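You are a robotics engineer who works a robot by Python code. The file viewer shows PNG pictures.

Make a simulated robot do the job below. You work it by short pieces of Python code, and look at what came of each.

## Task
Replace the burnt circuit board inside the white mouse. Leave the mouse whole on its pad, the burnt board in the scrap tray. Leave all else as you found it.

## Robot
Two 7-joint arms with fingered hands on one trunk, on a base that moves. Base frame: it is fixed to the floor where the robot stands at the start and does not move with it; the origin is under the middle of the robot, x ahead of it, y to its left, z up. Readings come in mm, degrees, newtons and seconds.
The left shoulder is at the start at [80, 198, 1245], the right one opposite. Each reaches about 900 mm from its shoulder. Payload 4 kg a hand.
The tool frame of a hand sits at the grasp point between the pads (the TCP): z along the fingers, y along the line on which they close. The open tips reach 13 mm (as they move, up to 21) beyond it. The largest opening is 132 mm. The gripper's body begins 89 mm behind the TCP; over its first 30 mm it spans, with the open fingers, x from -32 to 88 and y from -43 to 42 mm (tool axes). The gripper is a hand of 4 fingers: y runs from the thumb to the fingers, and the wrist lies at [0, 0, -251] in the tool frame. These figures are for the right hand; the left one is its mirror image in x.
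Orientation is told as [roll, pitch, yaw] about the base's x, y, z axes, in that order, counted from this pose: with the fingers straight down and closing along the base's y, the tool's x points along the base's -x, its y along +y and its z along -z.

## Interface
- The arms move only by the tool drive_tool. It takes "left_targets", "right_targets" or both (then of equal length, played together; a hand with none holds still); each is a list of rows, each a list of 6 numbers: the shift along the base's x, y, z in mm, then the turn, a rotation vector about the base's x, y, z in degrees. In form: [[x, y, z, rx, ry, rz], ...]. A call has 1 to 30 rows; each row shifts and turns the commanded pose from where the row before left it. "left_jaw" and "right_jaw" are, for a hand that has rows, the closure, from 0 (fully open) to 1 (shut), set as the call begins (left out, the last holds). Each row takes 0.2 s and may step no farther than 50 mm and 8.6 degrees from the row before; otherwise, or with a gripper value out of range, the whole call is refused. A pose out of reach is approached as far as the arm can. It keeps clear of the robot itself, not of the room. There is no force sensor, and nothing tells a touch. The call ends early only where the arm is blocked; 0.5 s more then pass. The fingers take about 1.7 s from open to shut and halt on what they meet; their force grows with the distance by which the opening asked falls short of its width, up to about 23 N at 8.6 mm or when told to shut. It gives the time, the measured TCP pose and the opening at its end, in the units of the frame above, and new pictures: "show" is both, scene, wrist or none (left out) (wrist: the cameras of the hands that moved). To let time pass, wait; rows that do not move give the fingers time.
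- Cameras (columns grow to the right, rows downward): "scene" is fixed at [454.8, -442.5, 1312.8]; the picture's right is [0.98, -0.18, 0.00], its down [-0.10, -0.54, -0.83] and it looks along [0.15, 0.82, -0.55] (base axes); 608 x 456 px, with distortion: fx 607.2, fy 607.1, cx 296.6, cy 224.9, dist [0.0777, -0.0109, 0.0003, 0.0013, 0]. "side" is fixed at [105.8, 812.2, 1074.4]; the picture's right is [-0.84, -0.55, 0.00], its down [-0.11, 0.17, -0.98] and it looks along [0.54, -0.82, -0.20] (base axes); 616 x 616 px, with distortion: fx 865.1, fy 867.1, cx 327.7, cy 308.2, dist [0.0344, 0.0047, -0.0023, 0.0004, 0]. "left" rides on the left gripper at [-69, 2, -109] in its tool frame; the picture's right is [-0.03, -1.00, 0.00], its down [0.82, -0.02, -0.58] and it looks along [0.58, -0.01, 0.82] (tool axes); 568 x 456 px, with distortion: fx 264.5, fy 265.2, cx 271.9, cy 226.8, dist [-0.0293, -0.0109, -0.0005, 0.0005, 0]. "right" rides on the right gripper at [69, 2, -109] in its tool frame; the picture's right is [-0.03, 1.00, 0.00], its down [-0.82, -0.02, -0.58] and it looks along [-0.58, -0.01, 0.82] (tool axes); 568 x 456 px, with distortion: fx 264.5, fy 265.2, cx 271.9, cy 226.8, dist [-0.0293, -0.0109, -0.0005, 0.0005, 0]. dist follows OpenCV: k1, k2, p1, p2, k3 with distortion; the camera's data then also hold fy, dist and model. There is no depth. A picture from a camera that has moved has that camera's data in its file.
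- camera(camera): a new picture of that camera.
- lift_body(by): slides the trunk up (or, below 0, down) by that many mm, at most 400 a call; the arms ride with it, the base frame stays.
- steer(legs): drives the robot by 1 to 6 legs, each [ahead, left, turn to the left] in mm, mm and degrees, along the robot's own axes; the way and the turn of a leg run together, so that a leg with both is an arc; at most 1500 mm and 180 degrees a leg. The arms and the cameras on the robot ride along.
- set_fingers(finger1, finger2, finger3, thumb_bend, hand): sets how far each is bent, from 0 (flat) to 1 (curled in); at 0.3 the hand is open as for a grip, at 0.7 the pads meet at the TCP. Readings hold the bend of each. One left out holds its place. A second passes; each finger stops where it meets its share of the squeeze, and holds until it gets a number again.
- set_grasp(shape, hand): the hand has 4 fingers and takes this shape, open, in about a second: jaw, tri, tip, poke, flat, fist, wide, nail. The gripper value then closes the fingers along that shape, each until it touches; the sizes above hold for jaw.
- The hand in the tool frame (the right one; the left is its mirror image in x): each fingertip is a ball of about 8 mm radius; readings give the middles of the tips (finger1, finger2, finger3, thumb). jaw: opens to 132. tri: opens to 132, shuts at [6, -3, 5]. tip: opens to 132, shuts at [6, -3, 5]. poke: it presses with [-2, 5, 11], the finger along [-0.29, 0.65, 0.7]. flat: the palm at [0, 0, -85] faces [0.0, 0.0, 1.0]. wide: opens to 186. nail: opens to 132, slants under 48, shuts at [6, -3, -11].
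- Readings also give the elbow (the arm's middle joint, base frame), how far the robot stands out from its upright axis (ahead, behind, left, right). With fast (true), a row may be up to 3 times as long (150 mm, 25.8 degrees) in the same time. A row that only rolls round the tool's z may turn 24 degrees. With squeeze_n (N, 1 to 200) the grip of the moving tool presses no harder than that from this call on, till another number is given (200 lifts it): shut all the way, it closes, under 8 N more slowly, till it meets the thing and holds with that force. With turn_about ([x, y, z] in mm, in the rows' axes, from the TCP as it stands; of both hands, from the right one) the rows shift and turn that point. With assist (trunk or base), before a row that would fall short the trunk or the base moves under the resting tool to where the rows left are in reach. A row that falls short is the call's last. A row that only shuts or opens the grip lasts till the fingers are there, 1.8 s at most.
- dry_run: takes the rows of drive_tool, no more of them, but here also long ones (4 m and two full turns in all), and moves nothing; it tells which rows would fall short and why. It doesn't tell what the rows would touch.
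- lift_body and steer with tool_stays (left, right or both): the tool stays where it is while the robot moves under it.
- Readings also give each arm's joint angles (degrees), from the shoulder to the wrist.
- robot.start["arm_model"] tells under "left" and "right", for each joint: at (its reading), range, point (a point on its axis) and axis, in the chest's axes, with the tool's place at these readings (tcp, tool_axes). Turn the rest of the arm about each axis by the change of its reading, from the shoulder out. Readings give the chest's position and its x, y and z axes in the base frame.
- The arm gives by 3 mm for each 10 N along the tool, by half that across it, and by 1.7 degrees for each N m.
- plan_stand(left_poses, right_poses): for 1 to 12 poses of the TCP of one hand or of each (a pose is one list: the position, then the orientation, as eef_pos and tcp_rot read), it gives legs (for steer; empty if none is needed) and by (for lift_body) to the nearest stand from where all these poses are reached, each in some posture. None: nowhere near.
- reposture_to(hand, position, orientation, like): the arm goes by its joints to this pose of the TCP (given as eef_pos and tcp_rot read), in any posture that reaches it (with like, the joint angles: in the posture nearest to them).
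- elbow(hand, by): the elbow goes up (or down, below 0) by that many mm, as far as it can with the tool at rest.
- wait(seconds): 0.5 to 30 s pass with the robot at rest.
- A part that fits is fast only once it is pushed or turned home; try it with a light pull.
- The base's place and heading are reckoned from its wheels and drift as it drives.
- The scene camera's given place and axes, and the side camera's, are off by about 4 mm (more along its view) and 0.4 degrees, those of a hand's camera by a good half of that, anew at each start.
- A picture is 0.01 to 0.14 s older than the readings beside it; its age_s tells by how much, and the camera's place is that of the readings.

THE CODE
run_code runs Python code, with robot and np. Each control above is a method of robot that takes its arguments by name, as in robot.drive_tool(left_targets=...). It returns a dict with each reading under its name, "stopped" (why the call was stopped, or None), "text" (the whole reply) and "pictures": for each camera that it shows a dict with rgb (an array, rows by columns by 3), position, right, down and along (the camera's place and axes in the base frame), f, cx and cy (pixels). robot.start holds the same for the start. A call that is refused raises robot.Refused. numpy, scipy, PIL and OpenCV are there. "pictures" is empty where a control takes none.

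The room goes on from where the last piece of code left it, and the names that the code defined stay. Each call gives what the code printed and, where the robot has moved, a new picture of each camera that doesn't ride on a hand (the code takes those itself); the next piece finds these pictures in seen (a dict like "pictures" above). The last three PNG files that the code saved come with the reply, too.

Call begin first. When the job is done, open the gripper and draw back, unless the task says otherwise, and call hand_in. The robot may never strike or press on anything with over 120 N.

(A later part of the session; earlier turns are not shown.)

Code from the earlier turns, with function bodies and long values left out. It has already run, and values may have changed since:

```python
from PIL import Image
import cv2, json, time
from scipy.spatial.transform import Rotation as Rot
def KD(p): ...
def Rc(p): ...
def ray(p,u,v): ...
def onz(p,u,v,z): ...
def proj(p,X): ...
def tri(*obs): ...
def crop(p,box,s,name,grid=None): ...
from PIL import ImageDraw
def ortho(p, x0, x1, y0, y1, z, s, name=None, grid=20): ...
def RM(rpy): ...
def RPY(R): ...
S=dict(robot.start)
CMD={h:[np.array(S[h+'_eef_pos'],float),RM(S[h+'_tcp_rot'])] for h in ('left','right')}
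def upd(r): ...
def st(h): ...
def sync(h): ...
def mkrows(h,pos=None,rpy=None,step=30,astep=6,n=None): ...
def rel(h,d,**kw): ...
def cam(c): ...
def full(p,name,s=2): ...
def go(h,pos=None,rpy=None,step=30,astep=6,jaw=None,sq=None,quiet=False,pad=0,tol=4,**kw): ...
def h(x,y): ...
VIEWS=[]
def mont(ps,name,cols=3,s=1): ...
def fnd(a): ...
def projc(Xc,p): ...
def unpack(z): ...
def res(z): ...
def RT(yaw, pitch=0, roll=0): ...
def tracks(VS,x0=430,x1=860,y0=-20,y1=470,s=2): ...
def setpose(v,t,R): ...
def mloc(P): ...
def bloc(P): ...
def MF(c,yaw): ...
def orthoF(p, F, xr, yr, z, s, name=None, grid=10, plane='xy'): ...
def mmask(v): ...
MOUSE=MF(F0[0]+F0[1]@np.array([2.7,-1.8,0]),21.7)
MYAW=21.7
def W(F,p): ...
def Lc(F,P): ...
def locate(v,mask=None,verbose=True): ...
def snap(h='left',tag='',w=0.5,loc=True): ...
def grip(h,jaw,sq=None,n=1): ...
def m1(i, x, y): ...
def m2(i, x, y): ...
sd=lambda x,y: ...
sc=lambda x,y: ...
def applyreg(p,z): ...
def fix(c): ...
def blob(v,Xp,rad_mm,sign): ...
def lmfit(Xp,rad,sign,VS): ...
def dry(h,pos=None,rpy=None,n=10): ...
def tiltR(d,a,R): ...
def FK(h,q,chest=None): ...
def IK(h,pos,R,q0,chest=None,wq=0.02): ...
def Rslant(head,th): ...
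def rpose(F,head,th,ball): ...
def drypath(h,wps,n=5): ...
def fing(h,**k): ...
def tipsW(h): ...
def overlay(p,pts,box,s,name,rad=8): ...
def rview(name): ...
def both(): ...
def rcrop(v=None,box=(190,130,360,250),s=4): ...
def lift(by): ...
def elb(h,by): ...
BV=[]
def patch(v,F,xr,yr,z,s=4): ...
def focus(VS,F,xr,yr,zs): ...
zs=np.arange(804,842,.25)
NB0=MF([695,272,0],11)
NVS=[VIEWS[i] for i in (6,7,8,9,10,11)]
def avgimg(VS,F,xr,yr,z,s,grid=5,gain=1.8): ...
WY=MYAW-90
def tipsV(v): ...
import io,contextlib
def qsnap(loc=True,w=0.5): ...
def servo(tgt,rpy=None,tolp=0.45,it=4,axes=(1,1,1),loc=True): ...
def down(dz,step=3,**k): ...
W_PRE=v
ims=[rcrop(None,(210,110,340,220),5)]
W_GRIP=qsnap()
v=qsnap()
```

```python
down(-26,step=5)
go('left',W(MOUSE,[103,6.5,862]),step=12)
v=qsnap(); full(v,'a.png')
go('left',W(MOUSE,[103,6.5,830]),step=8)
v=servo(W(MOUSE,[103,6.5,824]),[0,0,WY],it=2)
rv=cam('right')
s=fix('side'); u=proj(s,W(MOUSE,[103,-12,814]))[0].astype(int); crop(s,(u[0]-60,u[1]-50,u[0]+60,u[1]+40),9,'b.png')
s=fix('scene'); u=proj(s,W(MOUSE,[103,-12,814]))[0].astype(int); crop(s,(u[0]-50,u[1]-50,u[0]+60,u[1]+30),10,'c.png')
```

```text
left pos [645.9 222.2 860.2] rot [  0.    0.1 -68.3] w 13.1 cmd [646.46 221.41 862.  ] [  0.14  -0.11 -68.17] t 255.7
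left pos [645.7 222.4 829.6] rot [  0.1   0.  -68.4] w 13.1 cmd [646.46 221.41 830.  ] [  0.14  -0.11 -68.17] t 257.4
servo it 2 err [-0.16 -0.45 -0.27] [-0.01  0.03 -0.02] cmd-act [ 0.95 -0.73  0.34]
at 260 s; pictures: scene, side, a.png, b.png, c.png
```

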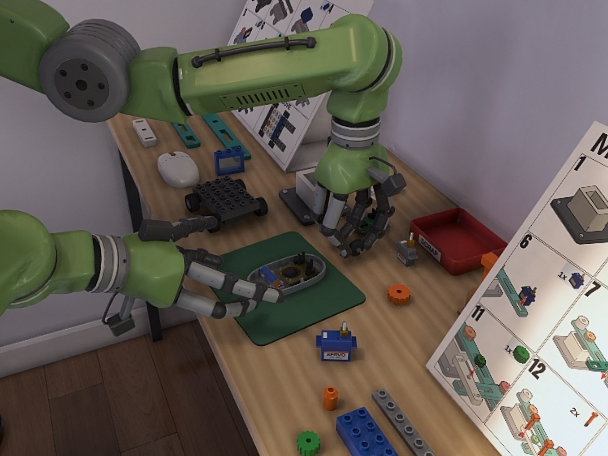

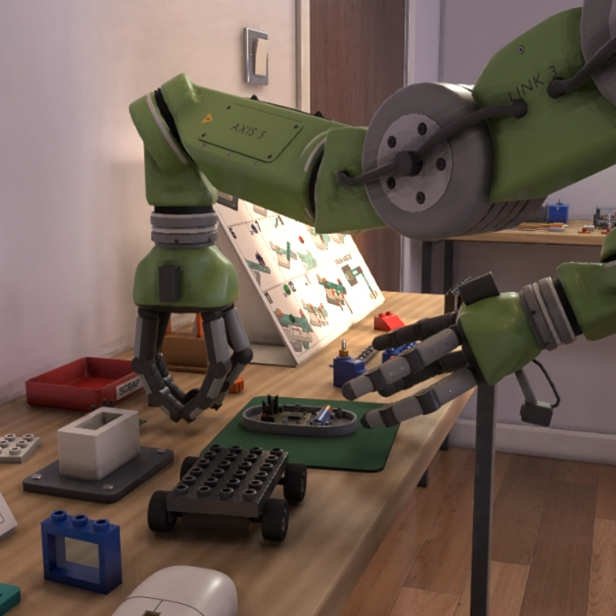

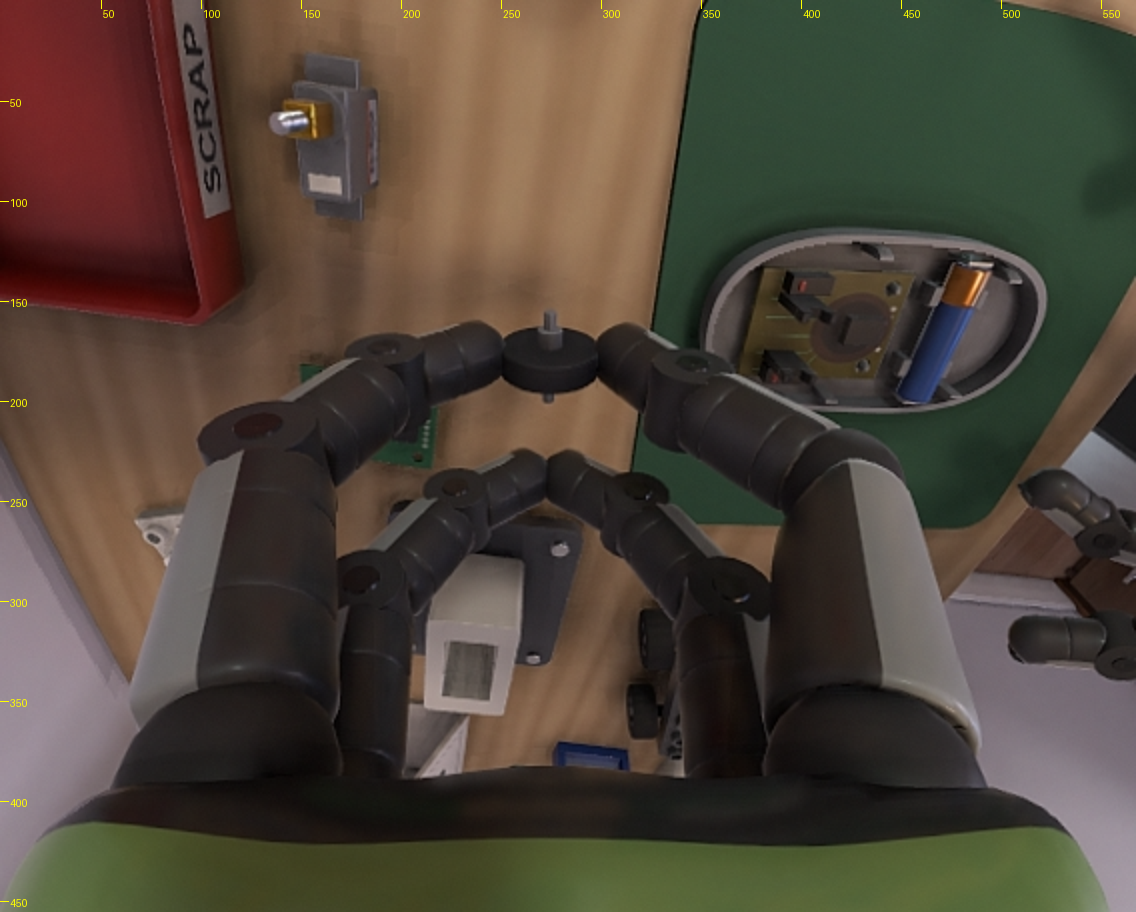

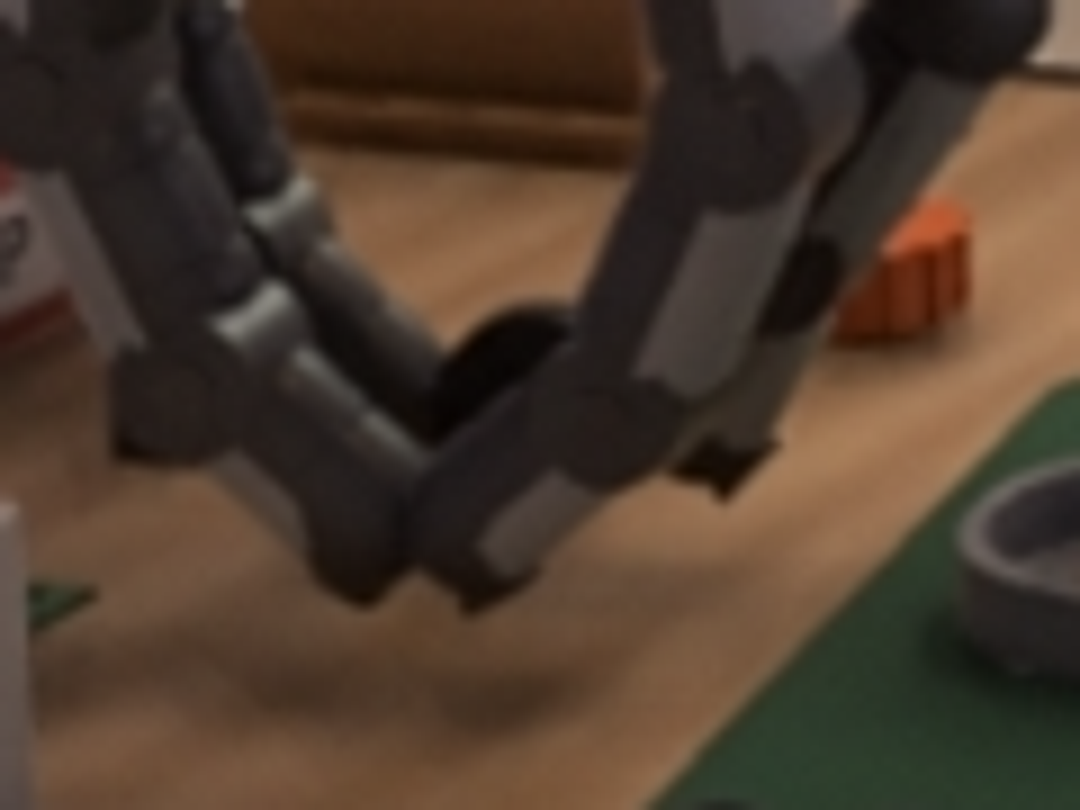

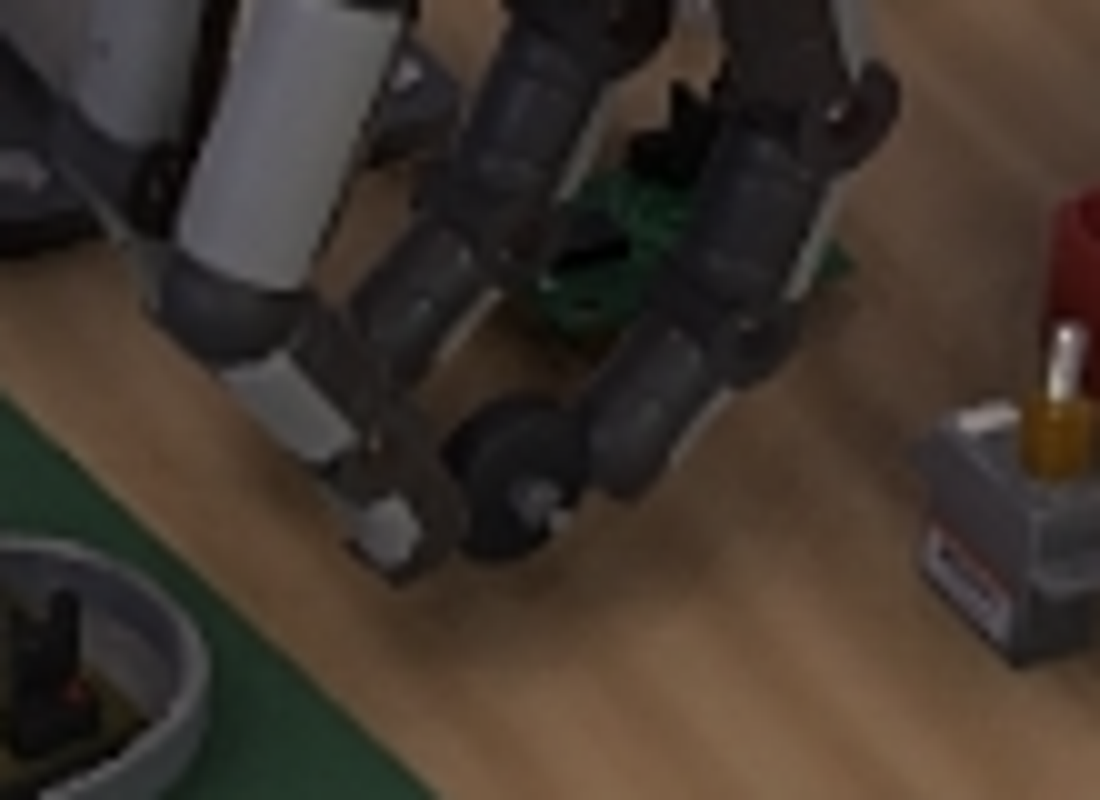

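```python
def shift(a,b,box):
    A=cv2.cvtColor(a['rgb'],cv2.COLOR_RGB2GRAY).astype('f4'); B=cv2.cvtColor(b['rgb'],cv2.COLOR_RGB2GRAY).astype('f4')
    T=A[box[1]:box[3],box[0]:box[2]]; m=8; Q=B[box[1]-m:box[3]+m,box[0]-m:box[2]+m]
    T=cv2.resize(T,None,fx=4,fy=4,interpolation=cv2.INTER_CUBIC);Q=cv2.resize(Q,None,fx=4,fy=4,interpolation=cv2.INTER_CUBIC)
    r=cv2.matchTemplate(Q,T,cv2.TM_CCOEFF_NORMED); _,mx,_,loc=cv2.minMaxLoc(r); return np.array(loc)/4-m,round(mx,2)
ref=v
down(2.5,step=1.3)
for k in range(4):
    down(0.9,step=1); v=qsnap(); print(CMD['left'][0][2].round(1),v['tcp'][2].round(2),S['left_eef_pos'][2],shift(ref,v,(262,162,288,190)))
crop(v,(210,120,350,260),6,'a.png')
```

```text
821.2 819.51 820.2 (array([0., 0.]), 0.99)
820.3 819.01 818.3 (array([0., 0.]), 0.99)
819.4 818.48 818.8 (array([0., 0.]), 0.99)
818.5 818.38 818.1 (array([0., 0.]), 0.99)
at 265 s; pictures: scene, side, a.png
```

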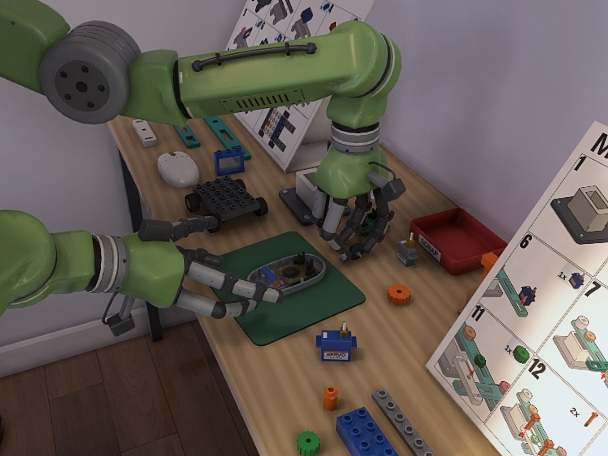

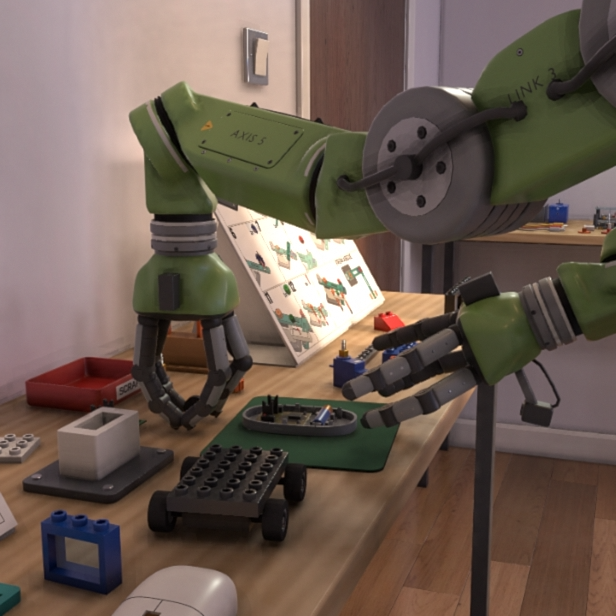

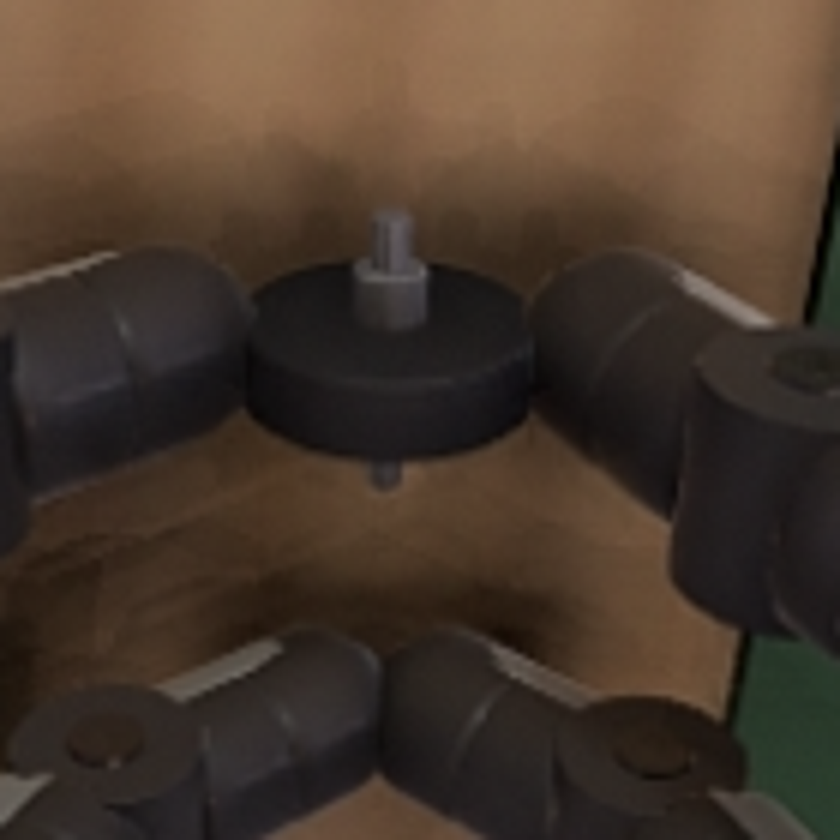

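```python
down(-0.9,step=1)
grip('left',0.80,n=3); a=qsnap(); print(shift(ref,a,(262,162,288,190)))
grip('left',0.76,n=3); b=qsnap(); print(shift(ref,b,(262,162,288,190)))
upd(robot.wait(seconds=4)); c=qsnap(); print(shift(ref,c,(262,162,288,190)))
WPARK_TCP=c['tcp'].copy(); print(Lc(MOUSE,WPARK_TCP))
mont([Image.fromarray(q['rgb']).crop((210,120,350,260)).resize((560,560),Image.BICUBIC) for q in (a,b,c)],'a.png',3)
```

```text
w 26.9 tips [[-19.0, 21.7, 5.0], [18.5, 20.8, 5.1], [17.8, -20.7, 5.8], [-19.3, -20.4, 4.6]] bend [0.62, 0.62, 0.62, 0.62]
(array([ 0.25, -1.5 ]), 0.97)
w 32.7 tips [[-18.4, 24.2, 5.2], [17.6, 23.3, 4.8], [17.8, -24.4, 5.2], [-18.9, -24.5, 4.8]] bend [0.6, 0.61, 0.6, 0.6]
(array([ 0.25, -1.5 ]), 0.97)
(array([ 0.25, -1.5 ]), 0.97)
[102.69   6.32 818.51]
at 273 s; pictures: scene, side, a.png
```

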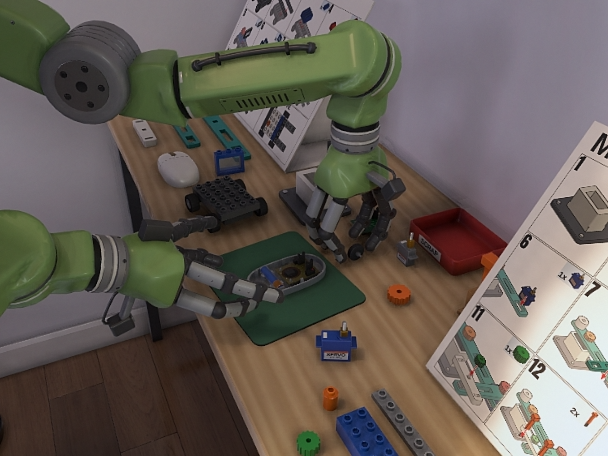

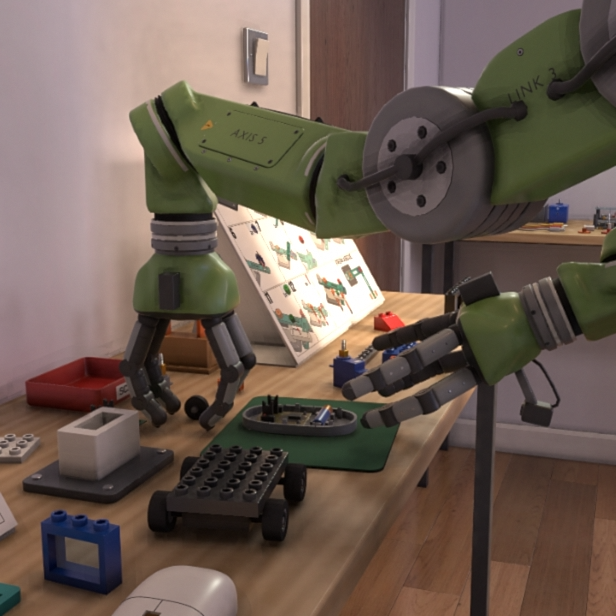

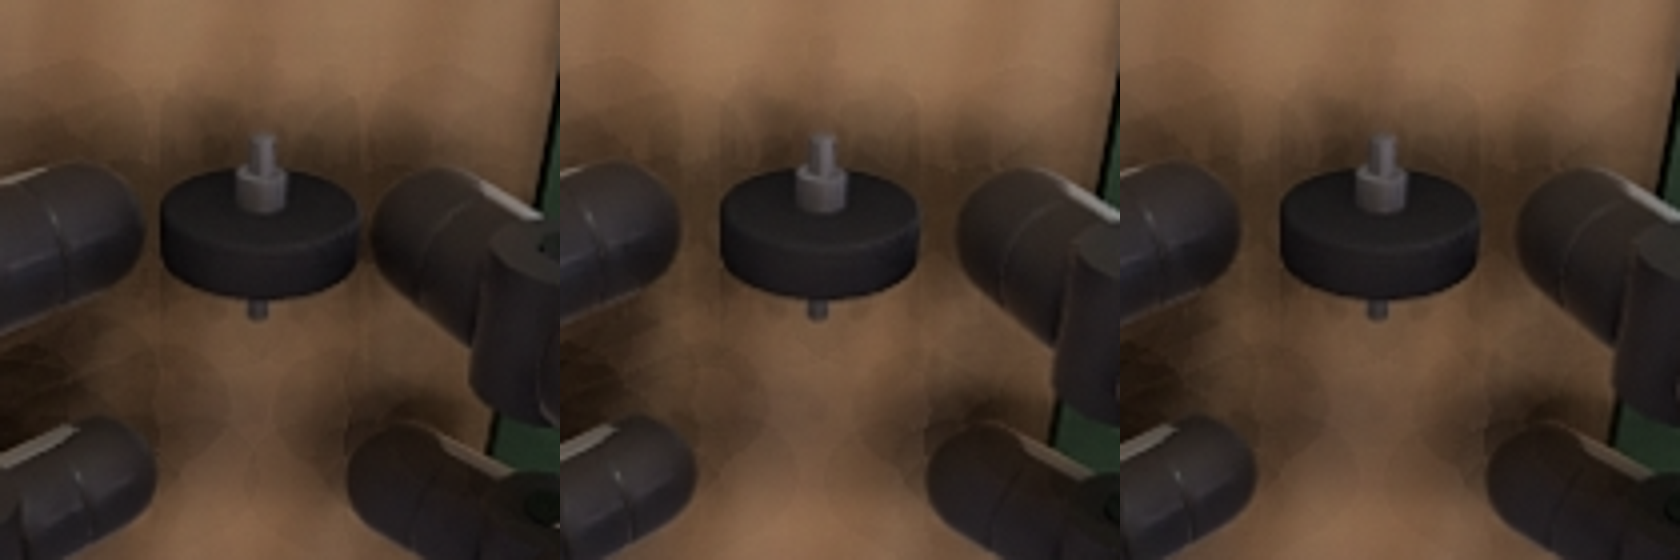

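```python
down(-15,step=4); down(-35,step=10)
WPARK_V=qsnap()
go('left',W(MOUSE,[60,-3,875]),[0,0,MYAW-180],step=15)
grip('left',0.72,sq=23,n=1)
go('left',W(MOUSE,[44.8,-3,850]),step=10)
v=servo(W(MOUSE,[44.8,-3,846]),[0,0,MYAW-180],it=2); B_HOV=v
orthoF(v,MOUSE,(-20,50),(-28,22),810.5,14,'a.png',5)
full(v,'b.png')
s=fix('side'); orthoF(s,MOUSE,(800,840),(-10,60),-13,20,'c.png',5,'xz')
```

```text
left pos [610.4 196.4 873.9] rot [  -0.1   -0.1 -158.2] w 32.7 cmd [610.02 196.68 875.  ] [   0.     0.  -158.3] t 279.7
w 37.8 tips [[-18.3, 25.6, 5.2], [17.7, 26.6, 5.2], [18.1, -25.4, 5.1], [-19.1, -26.6, 5.5]] bend [0.59, 0.59, 0.59, 0.58]
left pos [596.  192.1 847.1] rot [  -0.2   -0.1 -158.3] w 38.1 cmd [595.9  191.06 850.  ] [   0.     0.  -158.3] t 281.2
servo it 2 err [-0.08  0.88 -0.28] [ 0.48  0.14 -0.11] cmd-act [ 0.07 -0.05  2.38]
at 284 s; pictures: scene, side, a.png, b.png, c.png
```

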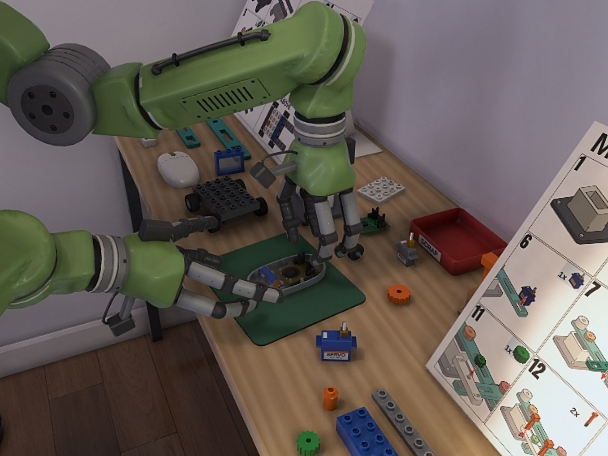

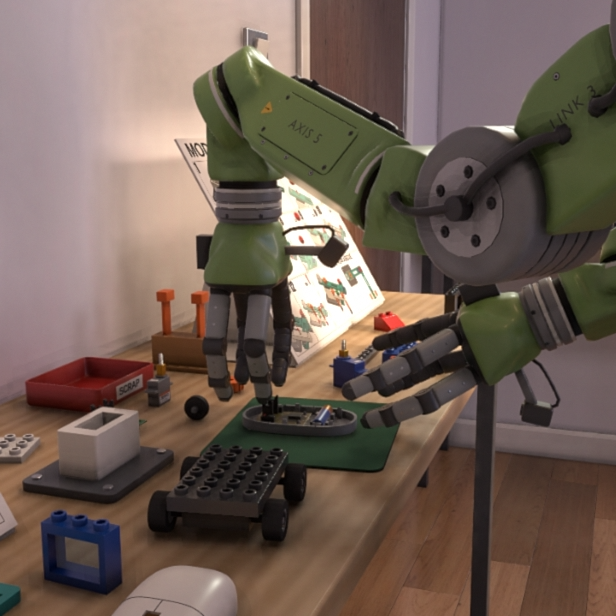

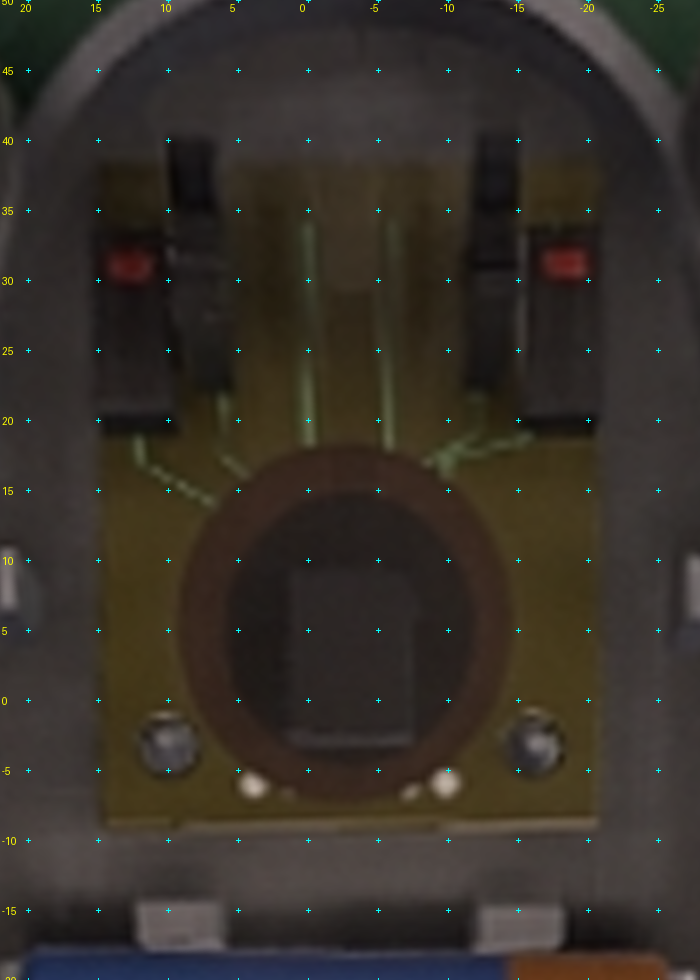

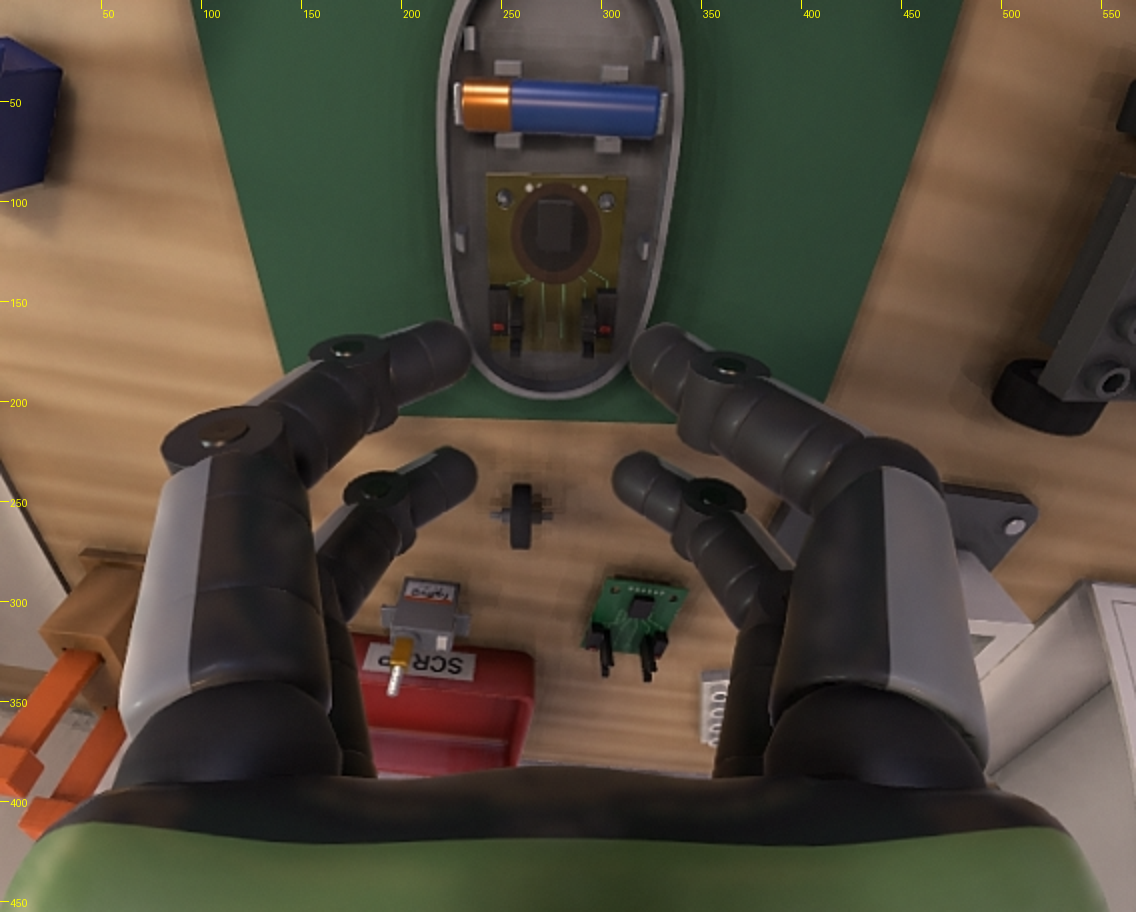

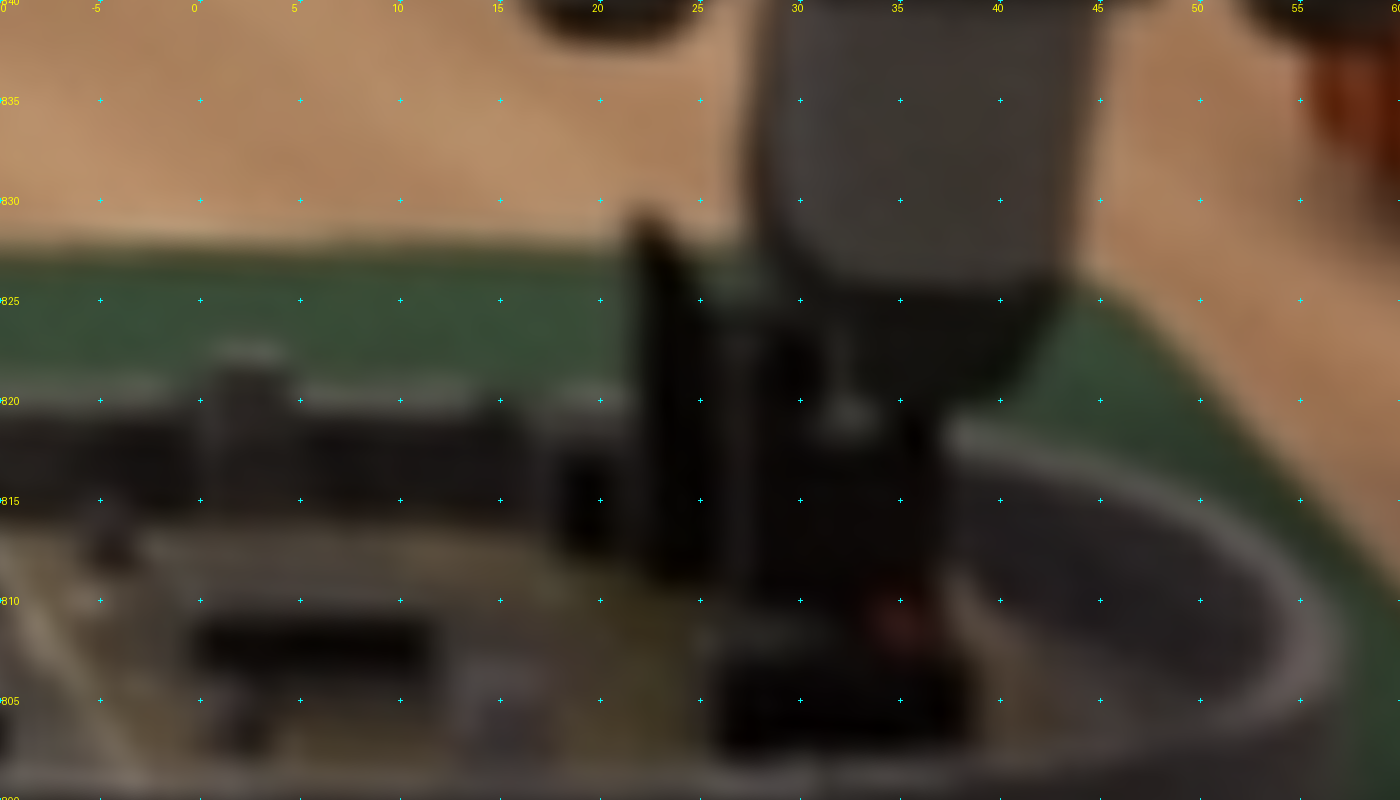

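```python
down(12,step=4)
v=servo(W(MOUSE,[44.8,-3,830.7]),[0,0,MYAW-180],it=3); print(Lc(MOUSE,tipsV(v))); B_PRE=v
ims=[rcrop(None,(210,110,340,220),5)]
grip('left',1.0,sq=6,n=3)
grip('left',1.0,sq=12,n=2)
B_GRIP=qsnap(); print(Lc(MOUSE,B_GRIP['tcp'])); ims.append(rcrop(None,(210,110,340,220),5))
down(-3,step=1); v=qsnap(); print(Lc(MOUSE,v['tcp']),S['left_fingertips']); ims.append(rcrop(None,(210,110,340,220),5))
mont(ims,'a.png',2)
mont([Image.fromarray(q['rgb']).crop((200,40,350,260)).resize((600,880),Image.BICUBIC) for q in (B_PRE,B_GRIP,v)],'b.png',3)
```

```text
servo it 3 err [ 0.24  0.51 -0.25] [-0.03  0.04 -0.02] cmd-act [-0.1  -0.58  1.02]
[[ 26.11 -28.99 825.72]
 [ 62.11 -29.98 825.76]
 [ 62.49  22.02 825.87]
 [ 25.29  23.21 825.44]]
w 12.4 tips [[-17.7, 17.1, 5.1], [17.4, 7.4, 6.5], [17.6, -7.5, 5.8], [-19.1, -18.3, 4.9]] bend [0.64, 0.7, 0.7, 0.63]
w 13.6 tips [[-18.0, 15.7, 4.0], [18.4, 5.0, 5.2], [17.5, -5.0, 5.4], [-18.7, -17.3, 3.7]] bend [0.66, 0.71, 0.71, 0.63]
[ 44.32  -3.57 830.76]
[ 43.75  -3.8  832.98] [[-18.0, 15.7, 4.0], [18.4, 5.0, 5.2], [17.5, -5.0, 5.4], [-18.7, -17.3, 3.7]]
at 292 s; pictures: scene, side, a.png, b.png
```

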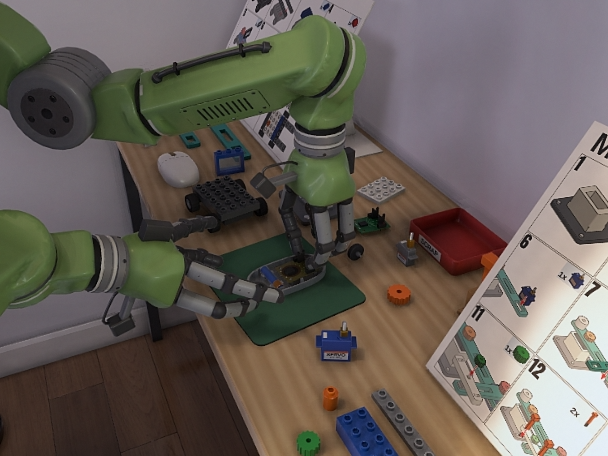

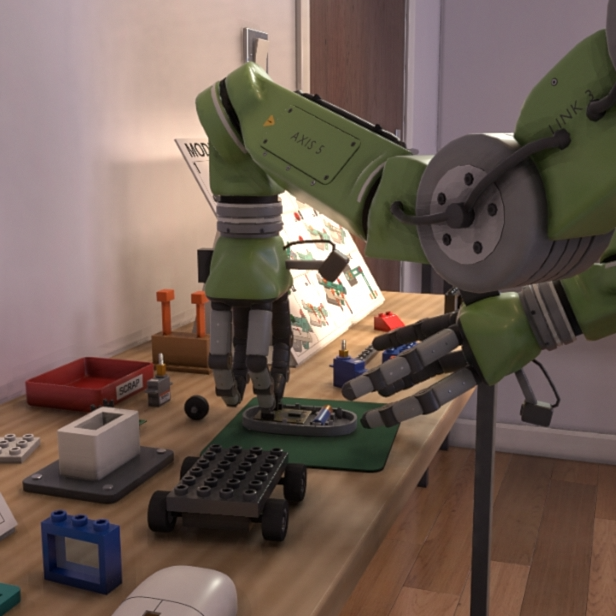

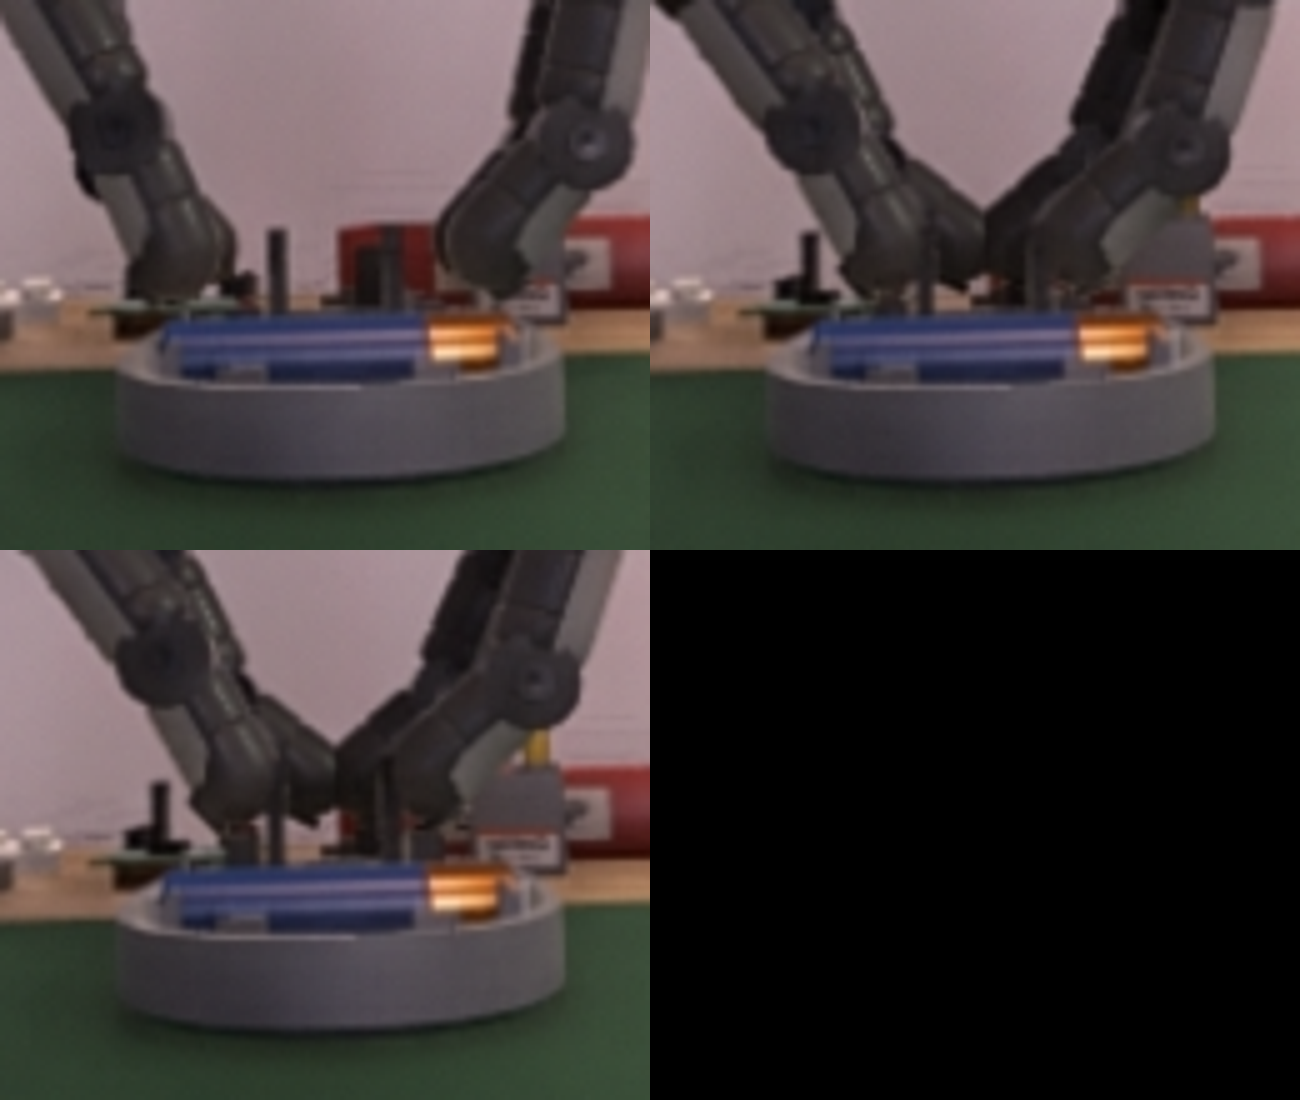

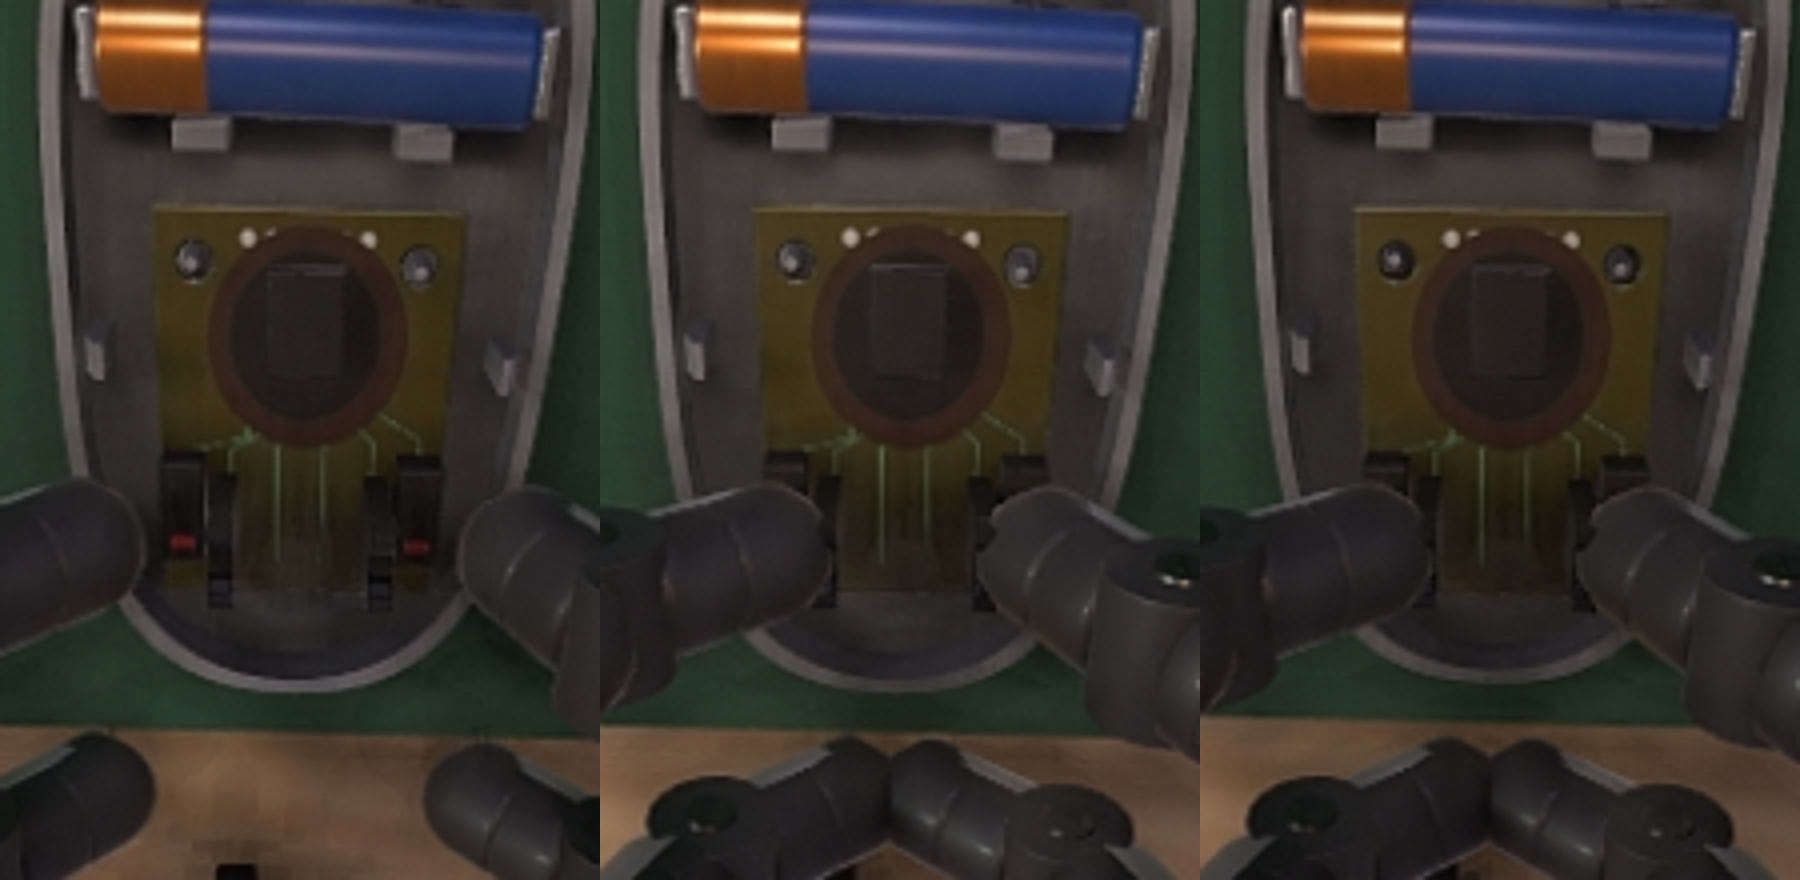

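```python
down(-7,step=2); v1=qsnap()
down(-40,step=8)
go('left',W(MOUSE,[110,0,900]),step=15); v=qsnap(); full(v,'a.png')
TR0=MF([800,200,0],14)
mont([orthoF(VIEWS[i],TR0,(-90,100),(-110,110),z,3.5,None,20) for z in (802,830) for i in (8,7)],'b.png',2)
print(S['left_joint angles'])
```

```text
left pos [655.  221.7 900. ] rot [  -0.2   -0.3 -158.2] w 13.6 cmd [655.37 217.96 900.  ] [  -0.12    0.02 -158.25] t 296.6
[-12.3, 3.3, 54.5, 55.3, 61.1, -149.2, 5.2]
at 297 s; pictures: scene, side, a.png, b.png
```

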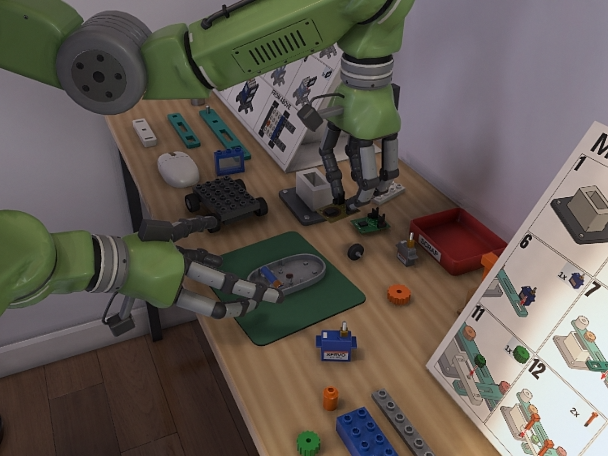

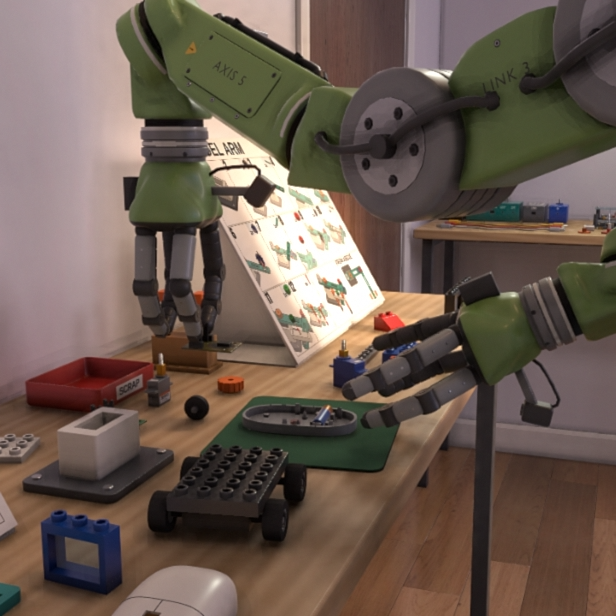

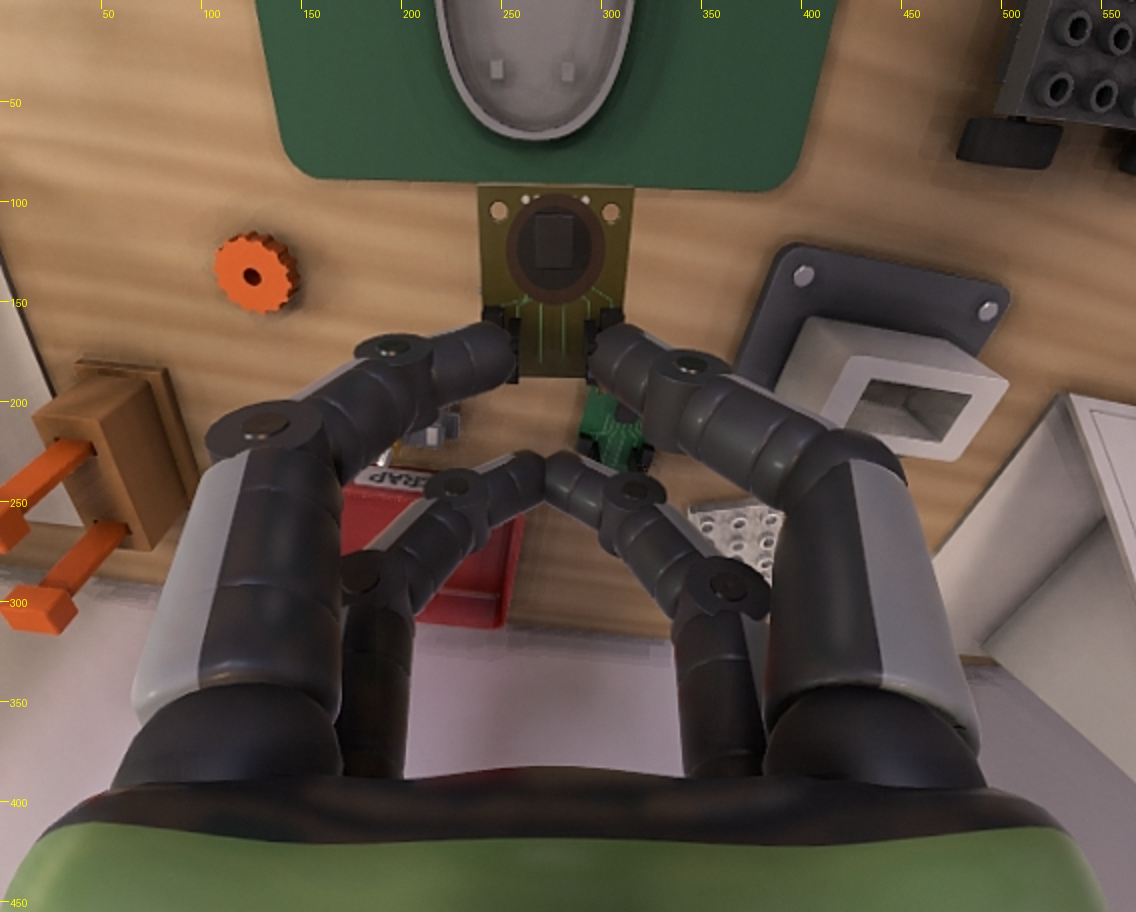

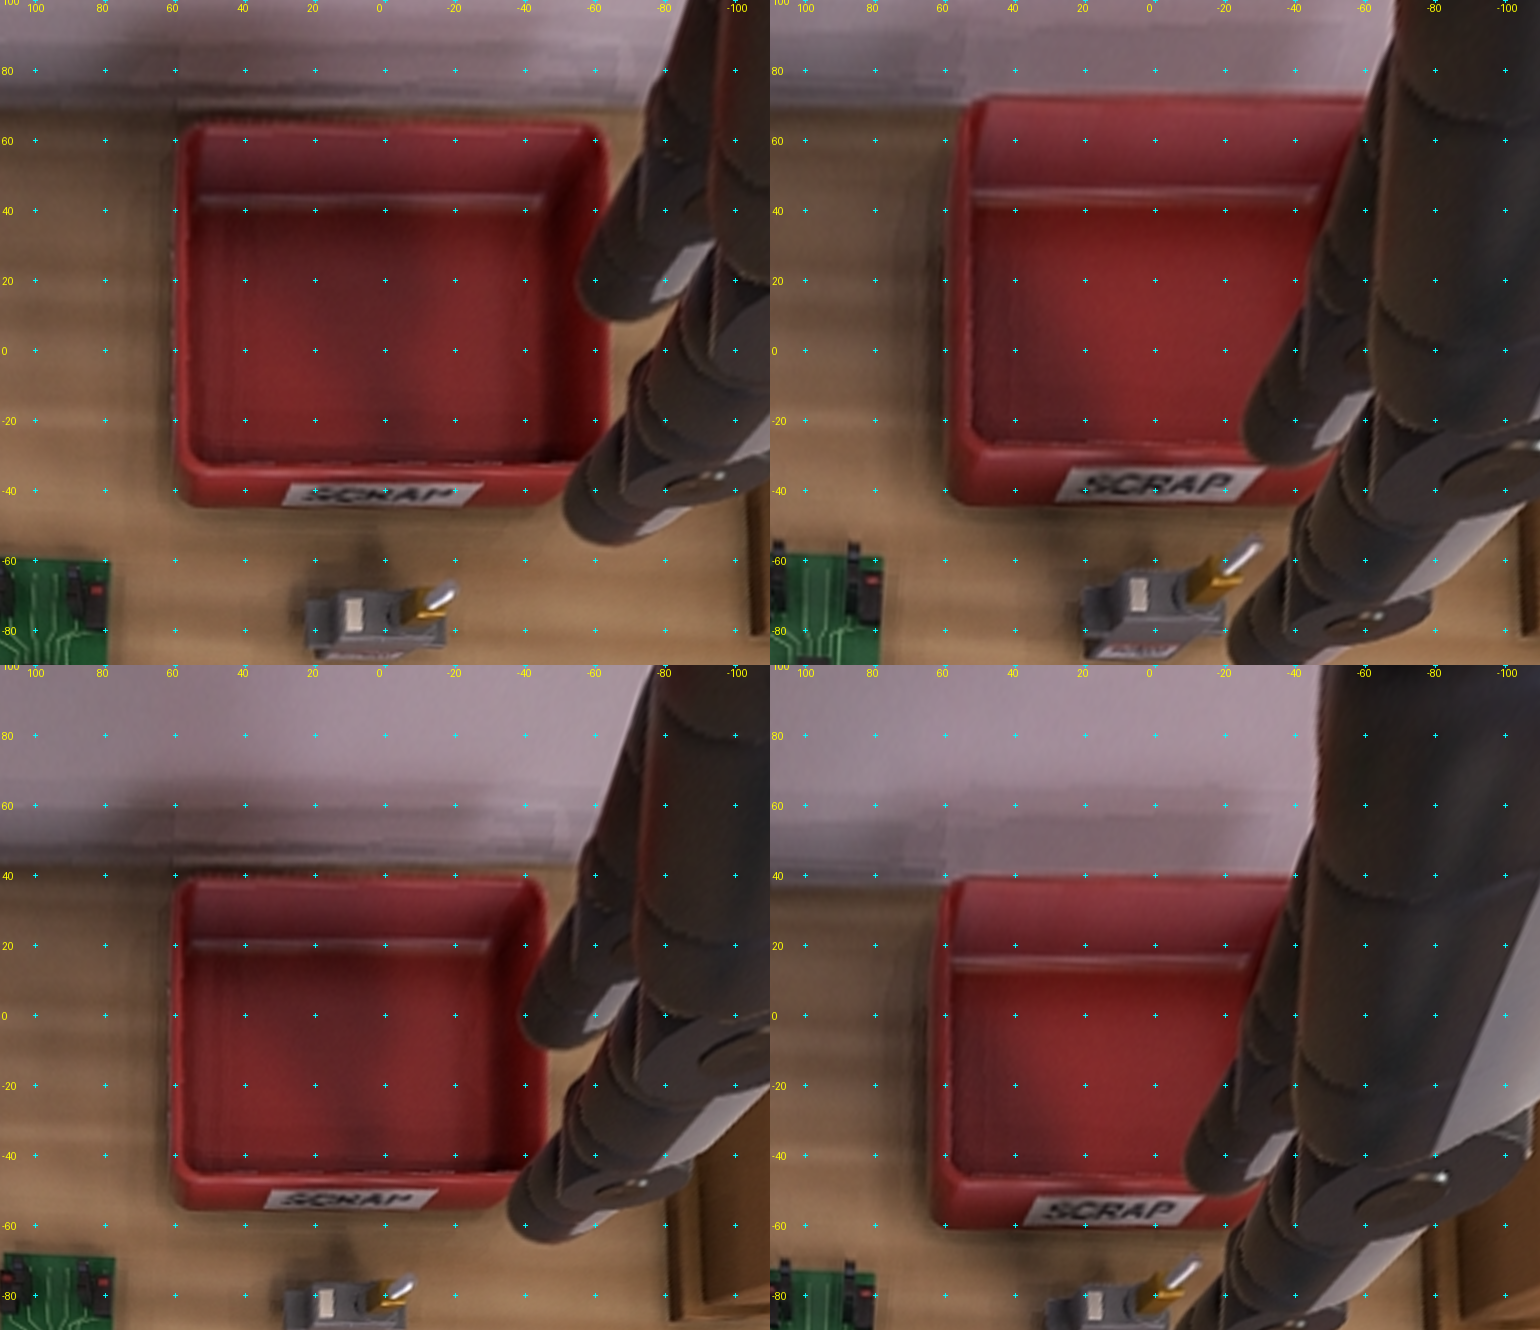

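```python
TY=104-180
wpsT=[(W(TR0,[-60,30,905]),RM([0,0,-110])),(W(TR0,[-8,21,885]),RM([0,0,TY])),(W(TR0,[-8,21,826]),RM([0,0,TY]))]
drypath('left',wpsT,n=8)
for dz in (0,-40):
    q,e=IK('left',wpsT[2][0],wpsT[2][1],S['left_joint angles'],chest=np.array(S['chest position'])+[0,0,dz]); print(dz,q.round(0),e, Lc(TR0,FK('left',q,np.array(S['chest position'])+[0,0,dz])[2][[3,5]]))
print(S['chest position'])
s=fix('side'); orthoF(s,MF([655,220,0],-12),(880,1230),(-120,120),0,3,'a.png',20,'xz')
```

```text
every row is in reach
0 [ -10.   51.   10.   25.   33. -104.   56.] 0.060584038942183935 [[-284.54  142.05 1135.11]
 [  -8.03   21.17 1077.31]]
-40 [ -10.   47.   19.   27.   37. -113.   61.] 0.0375489038377791 [[-288.81  143.93 1099.15]
 [  -7.99   21.15 1077.31]]
[120.3, 121.5, 1290.1]
at 297 s; pictures: scene, side, a.png
```

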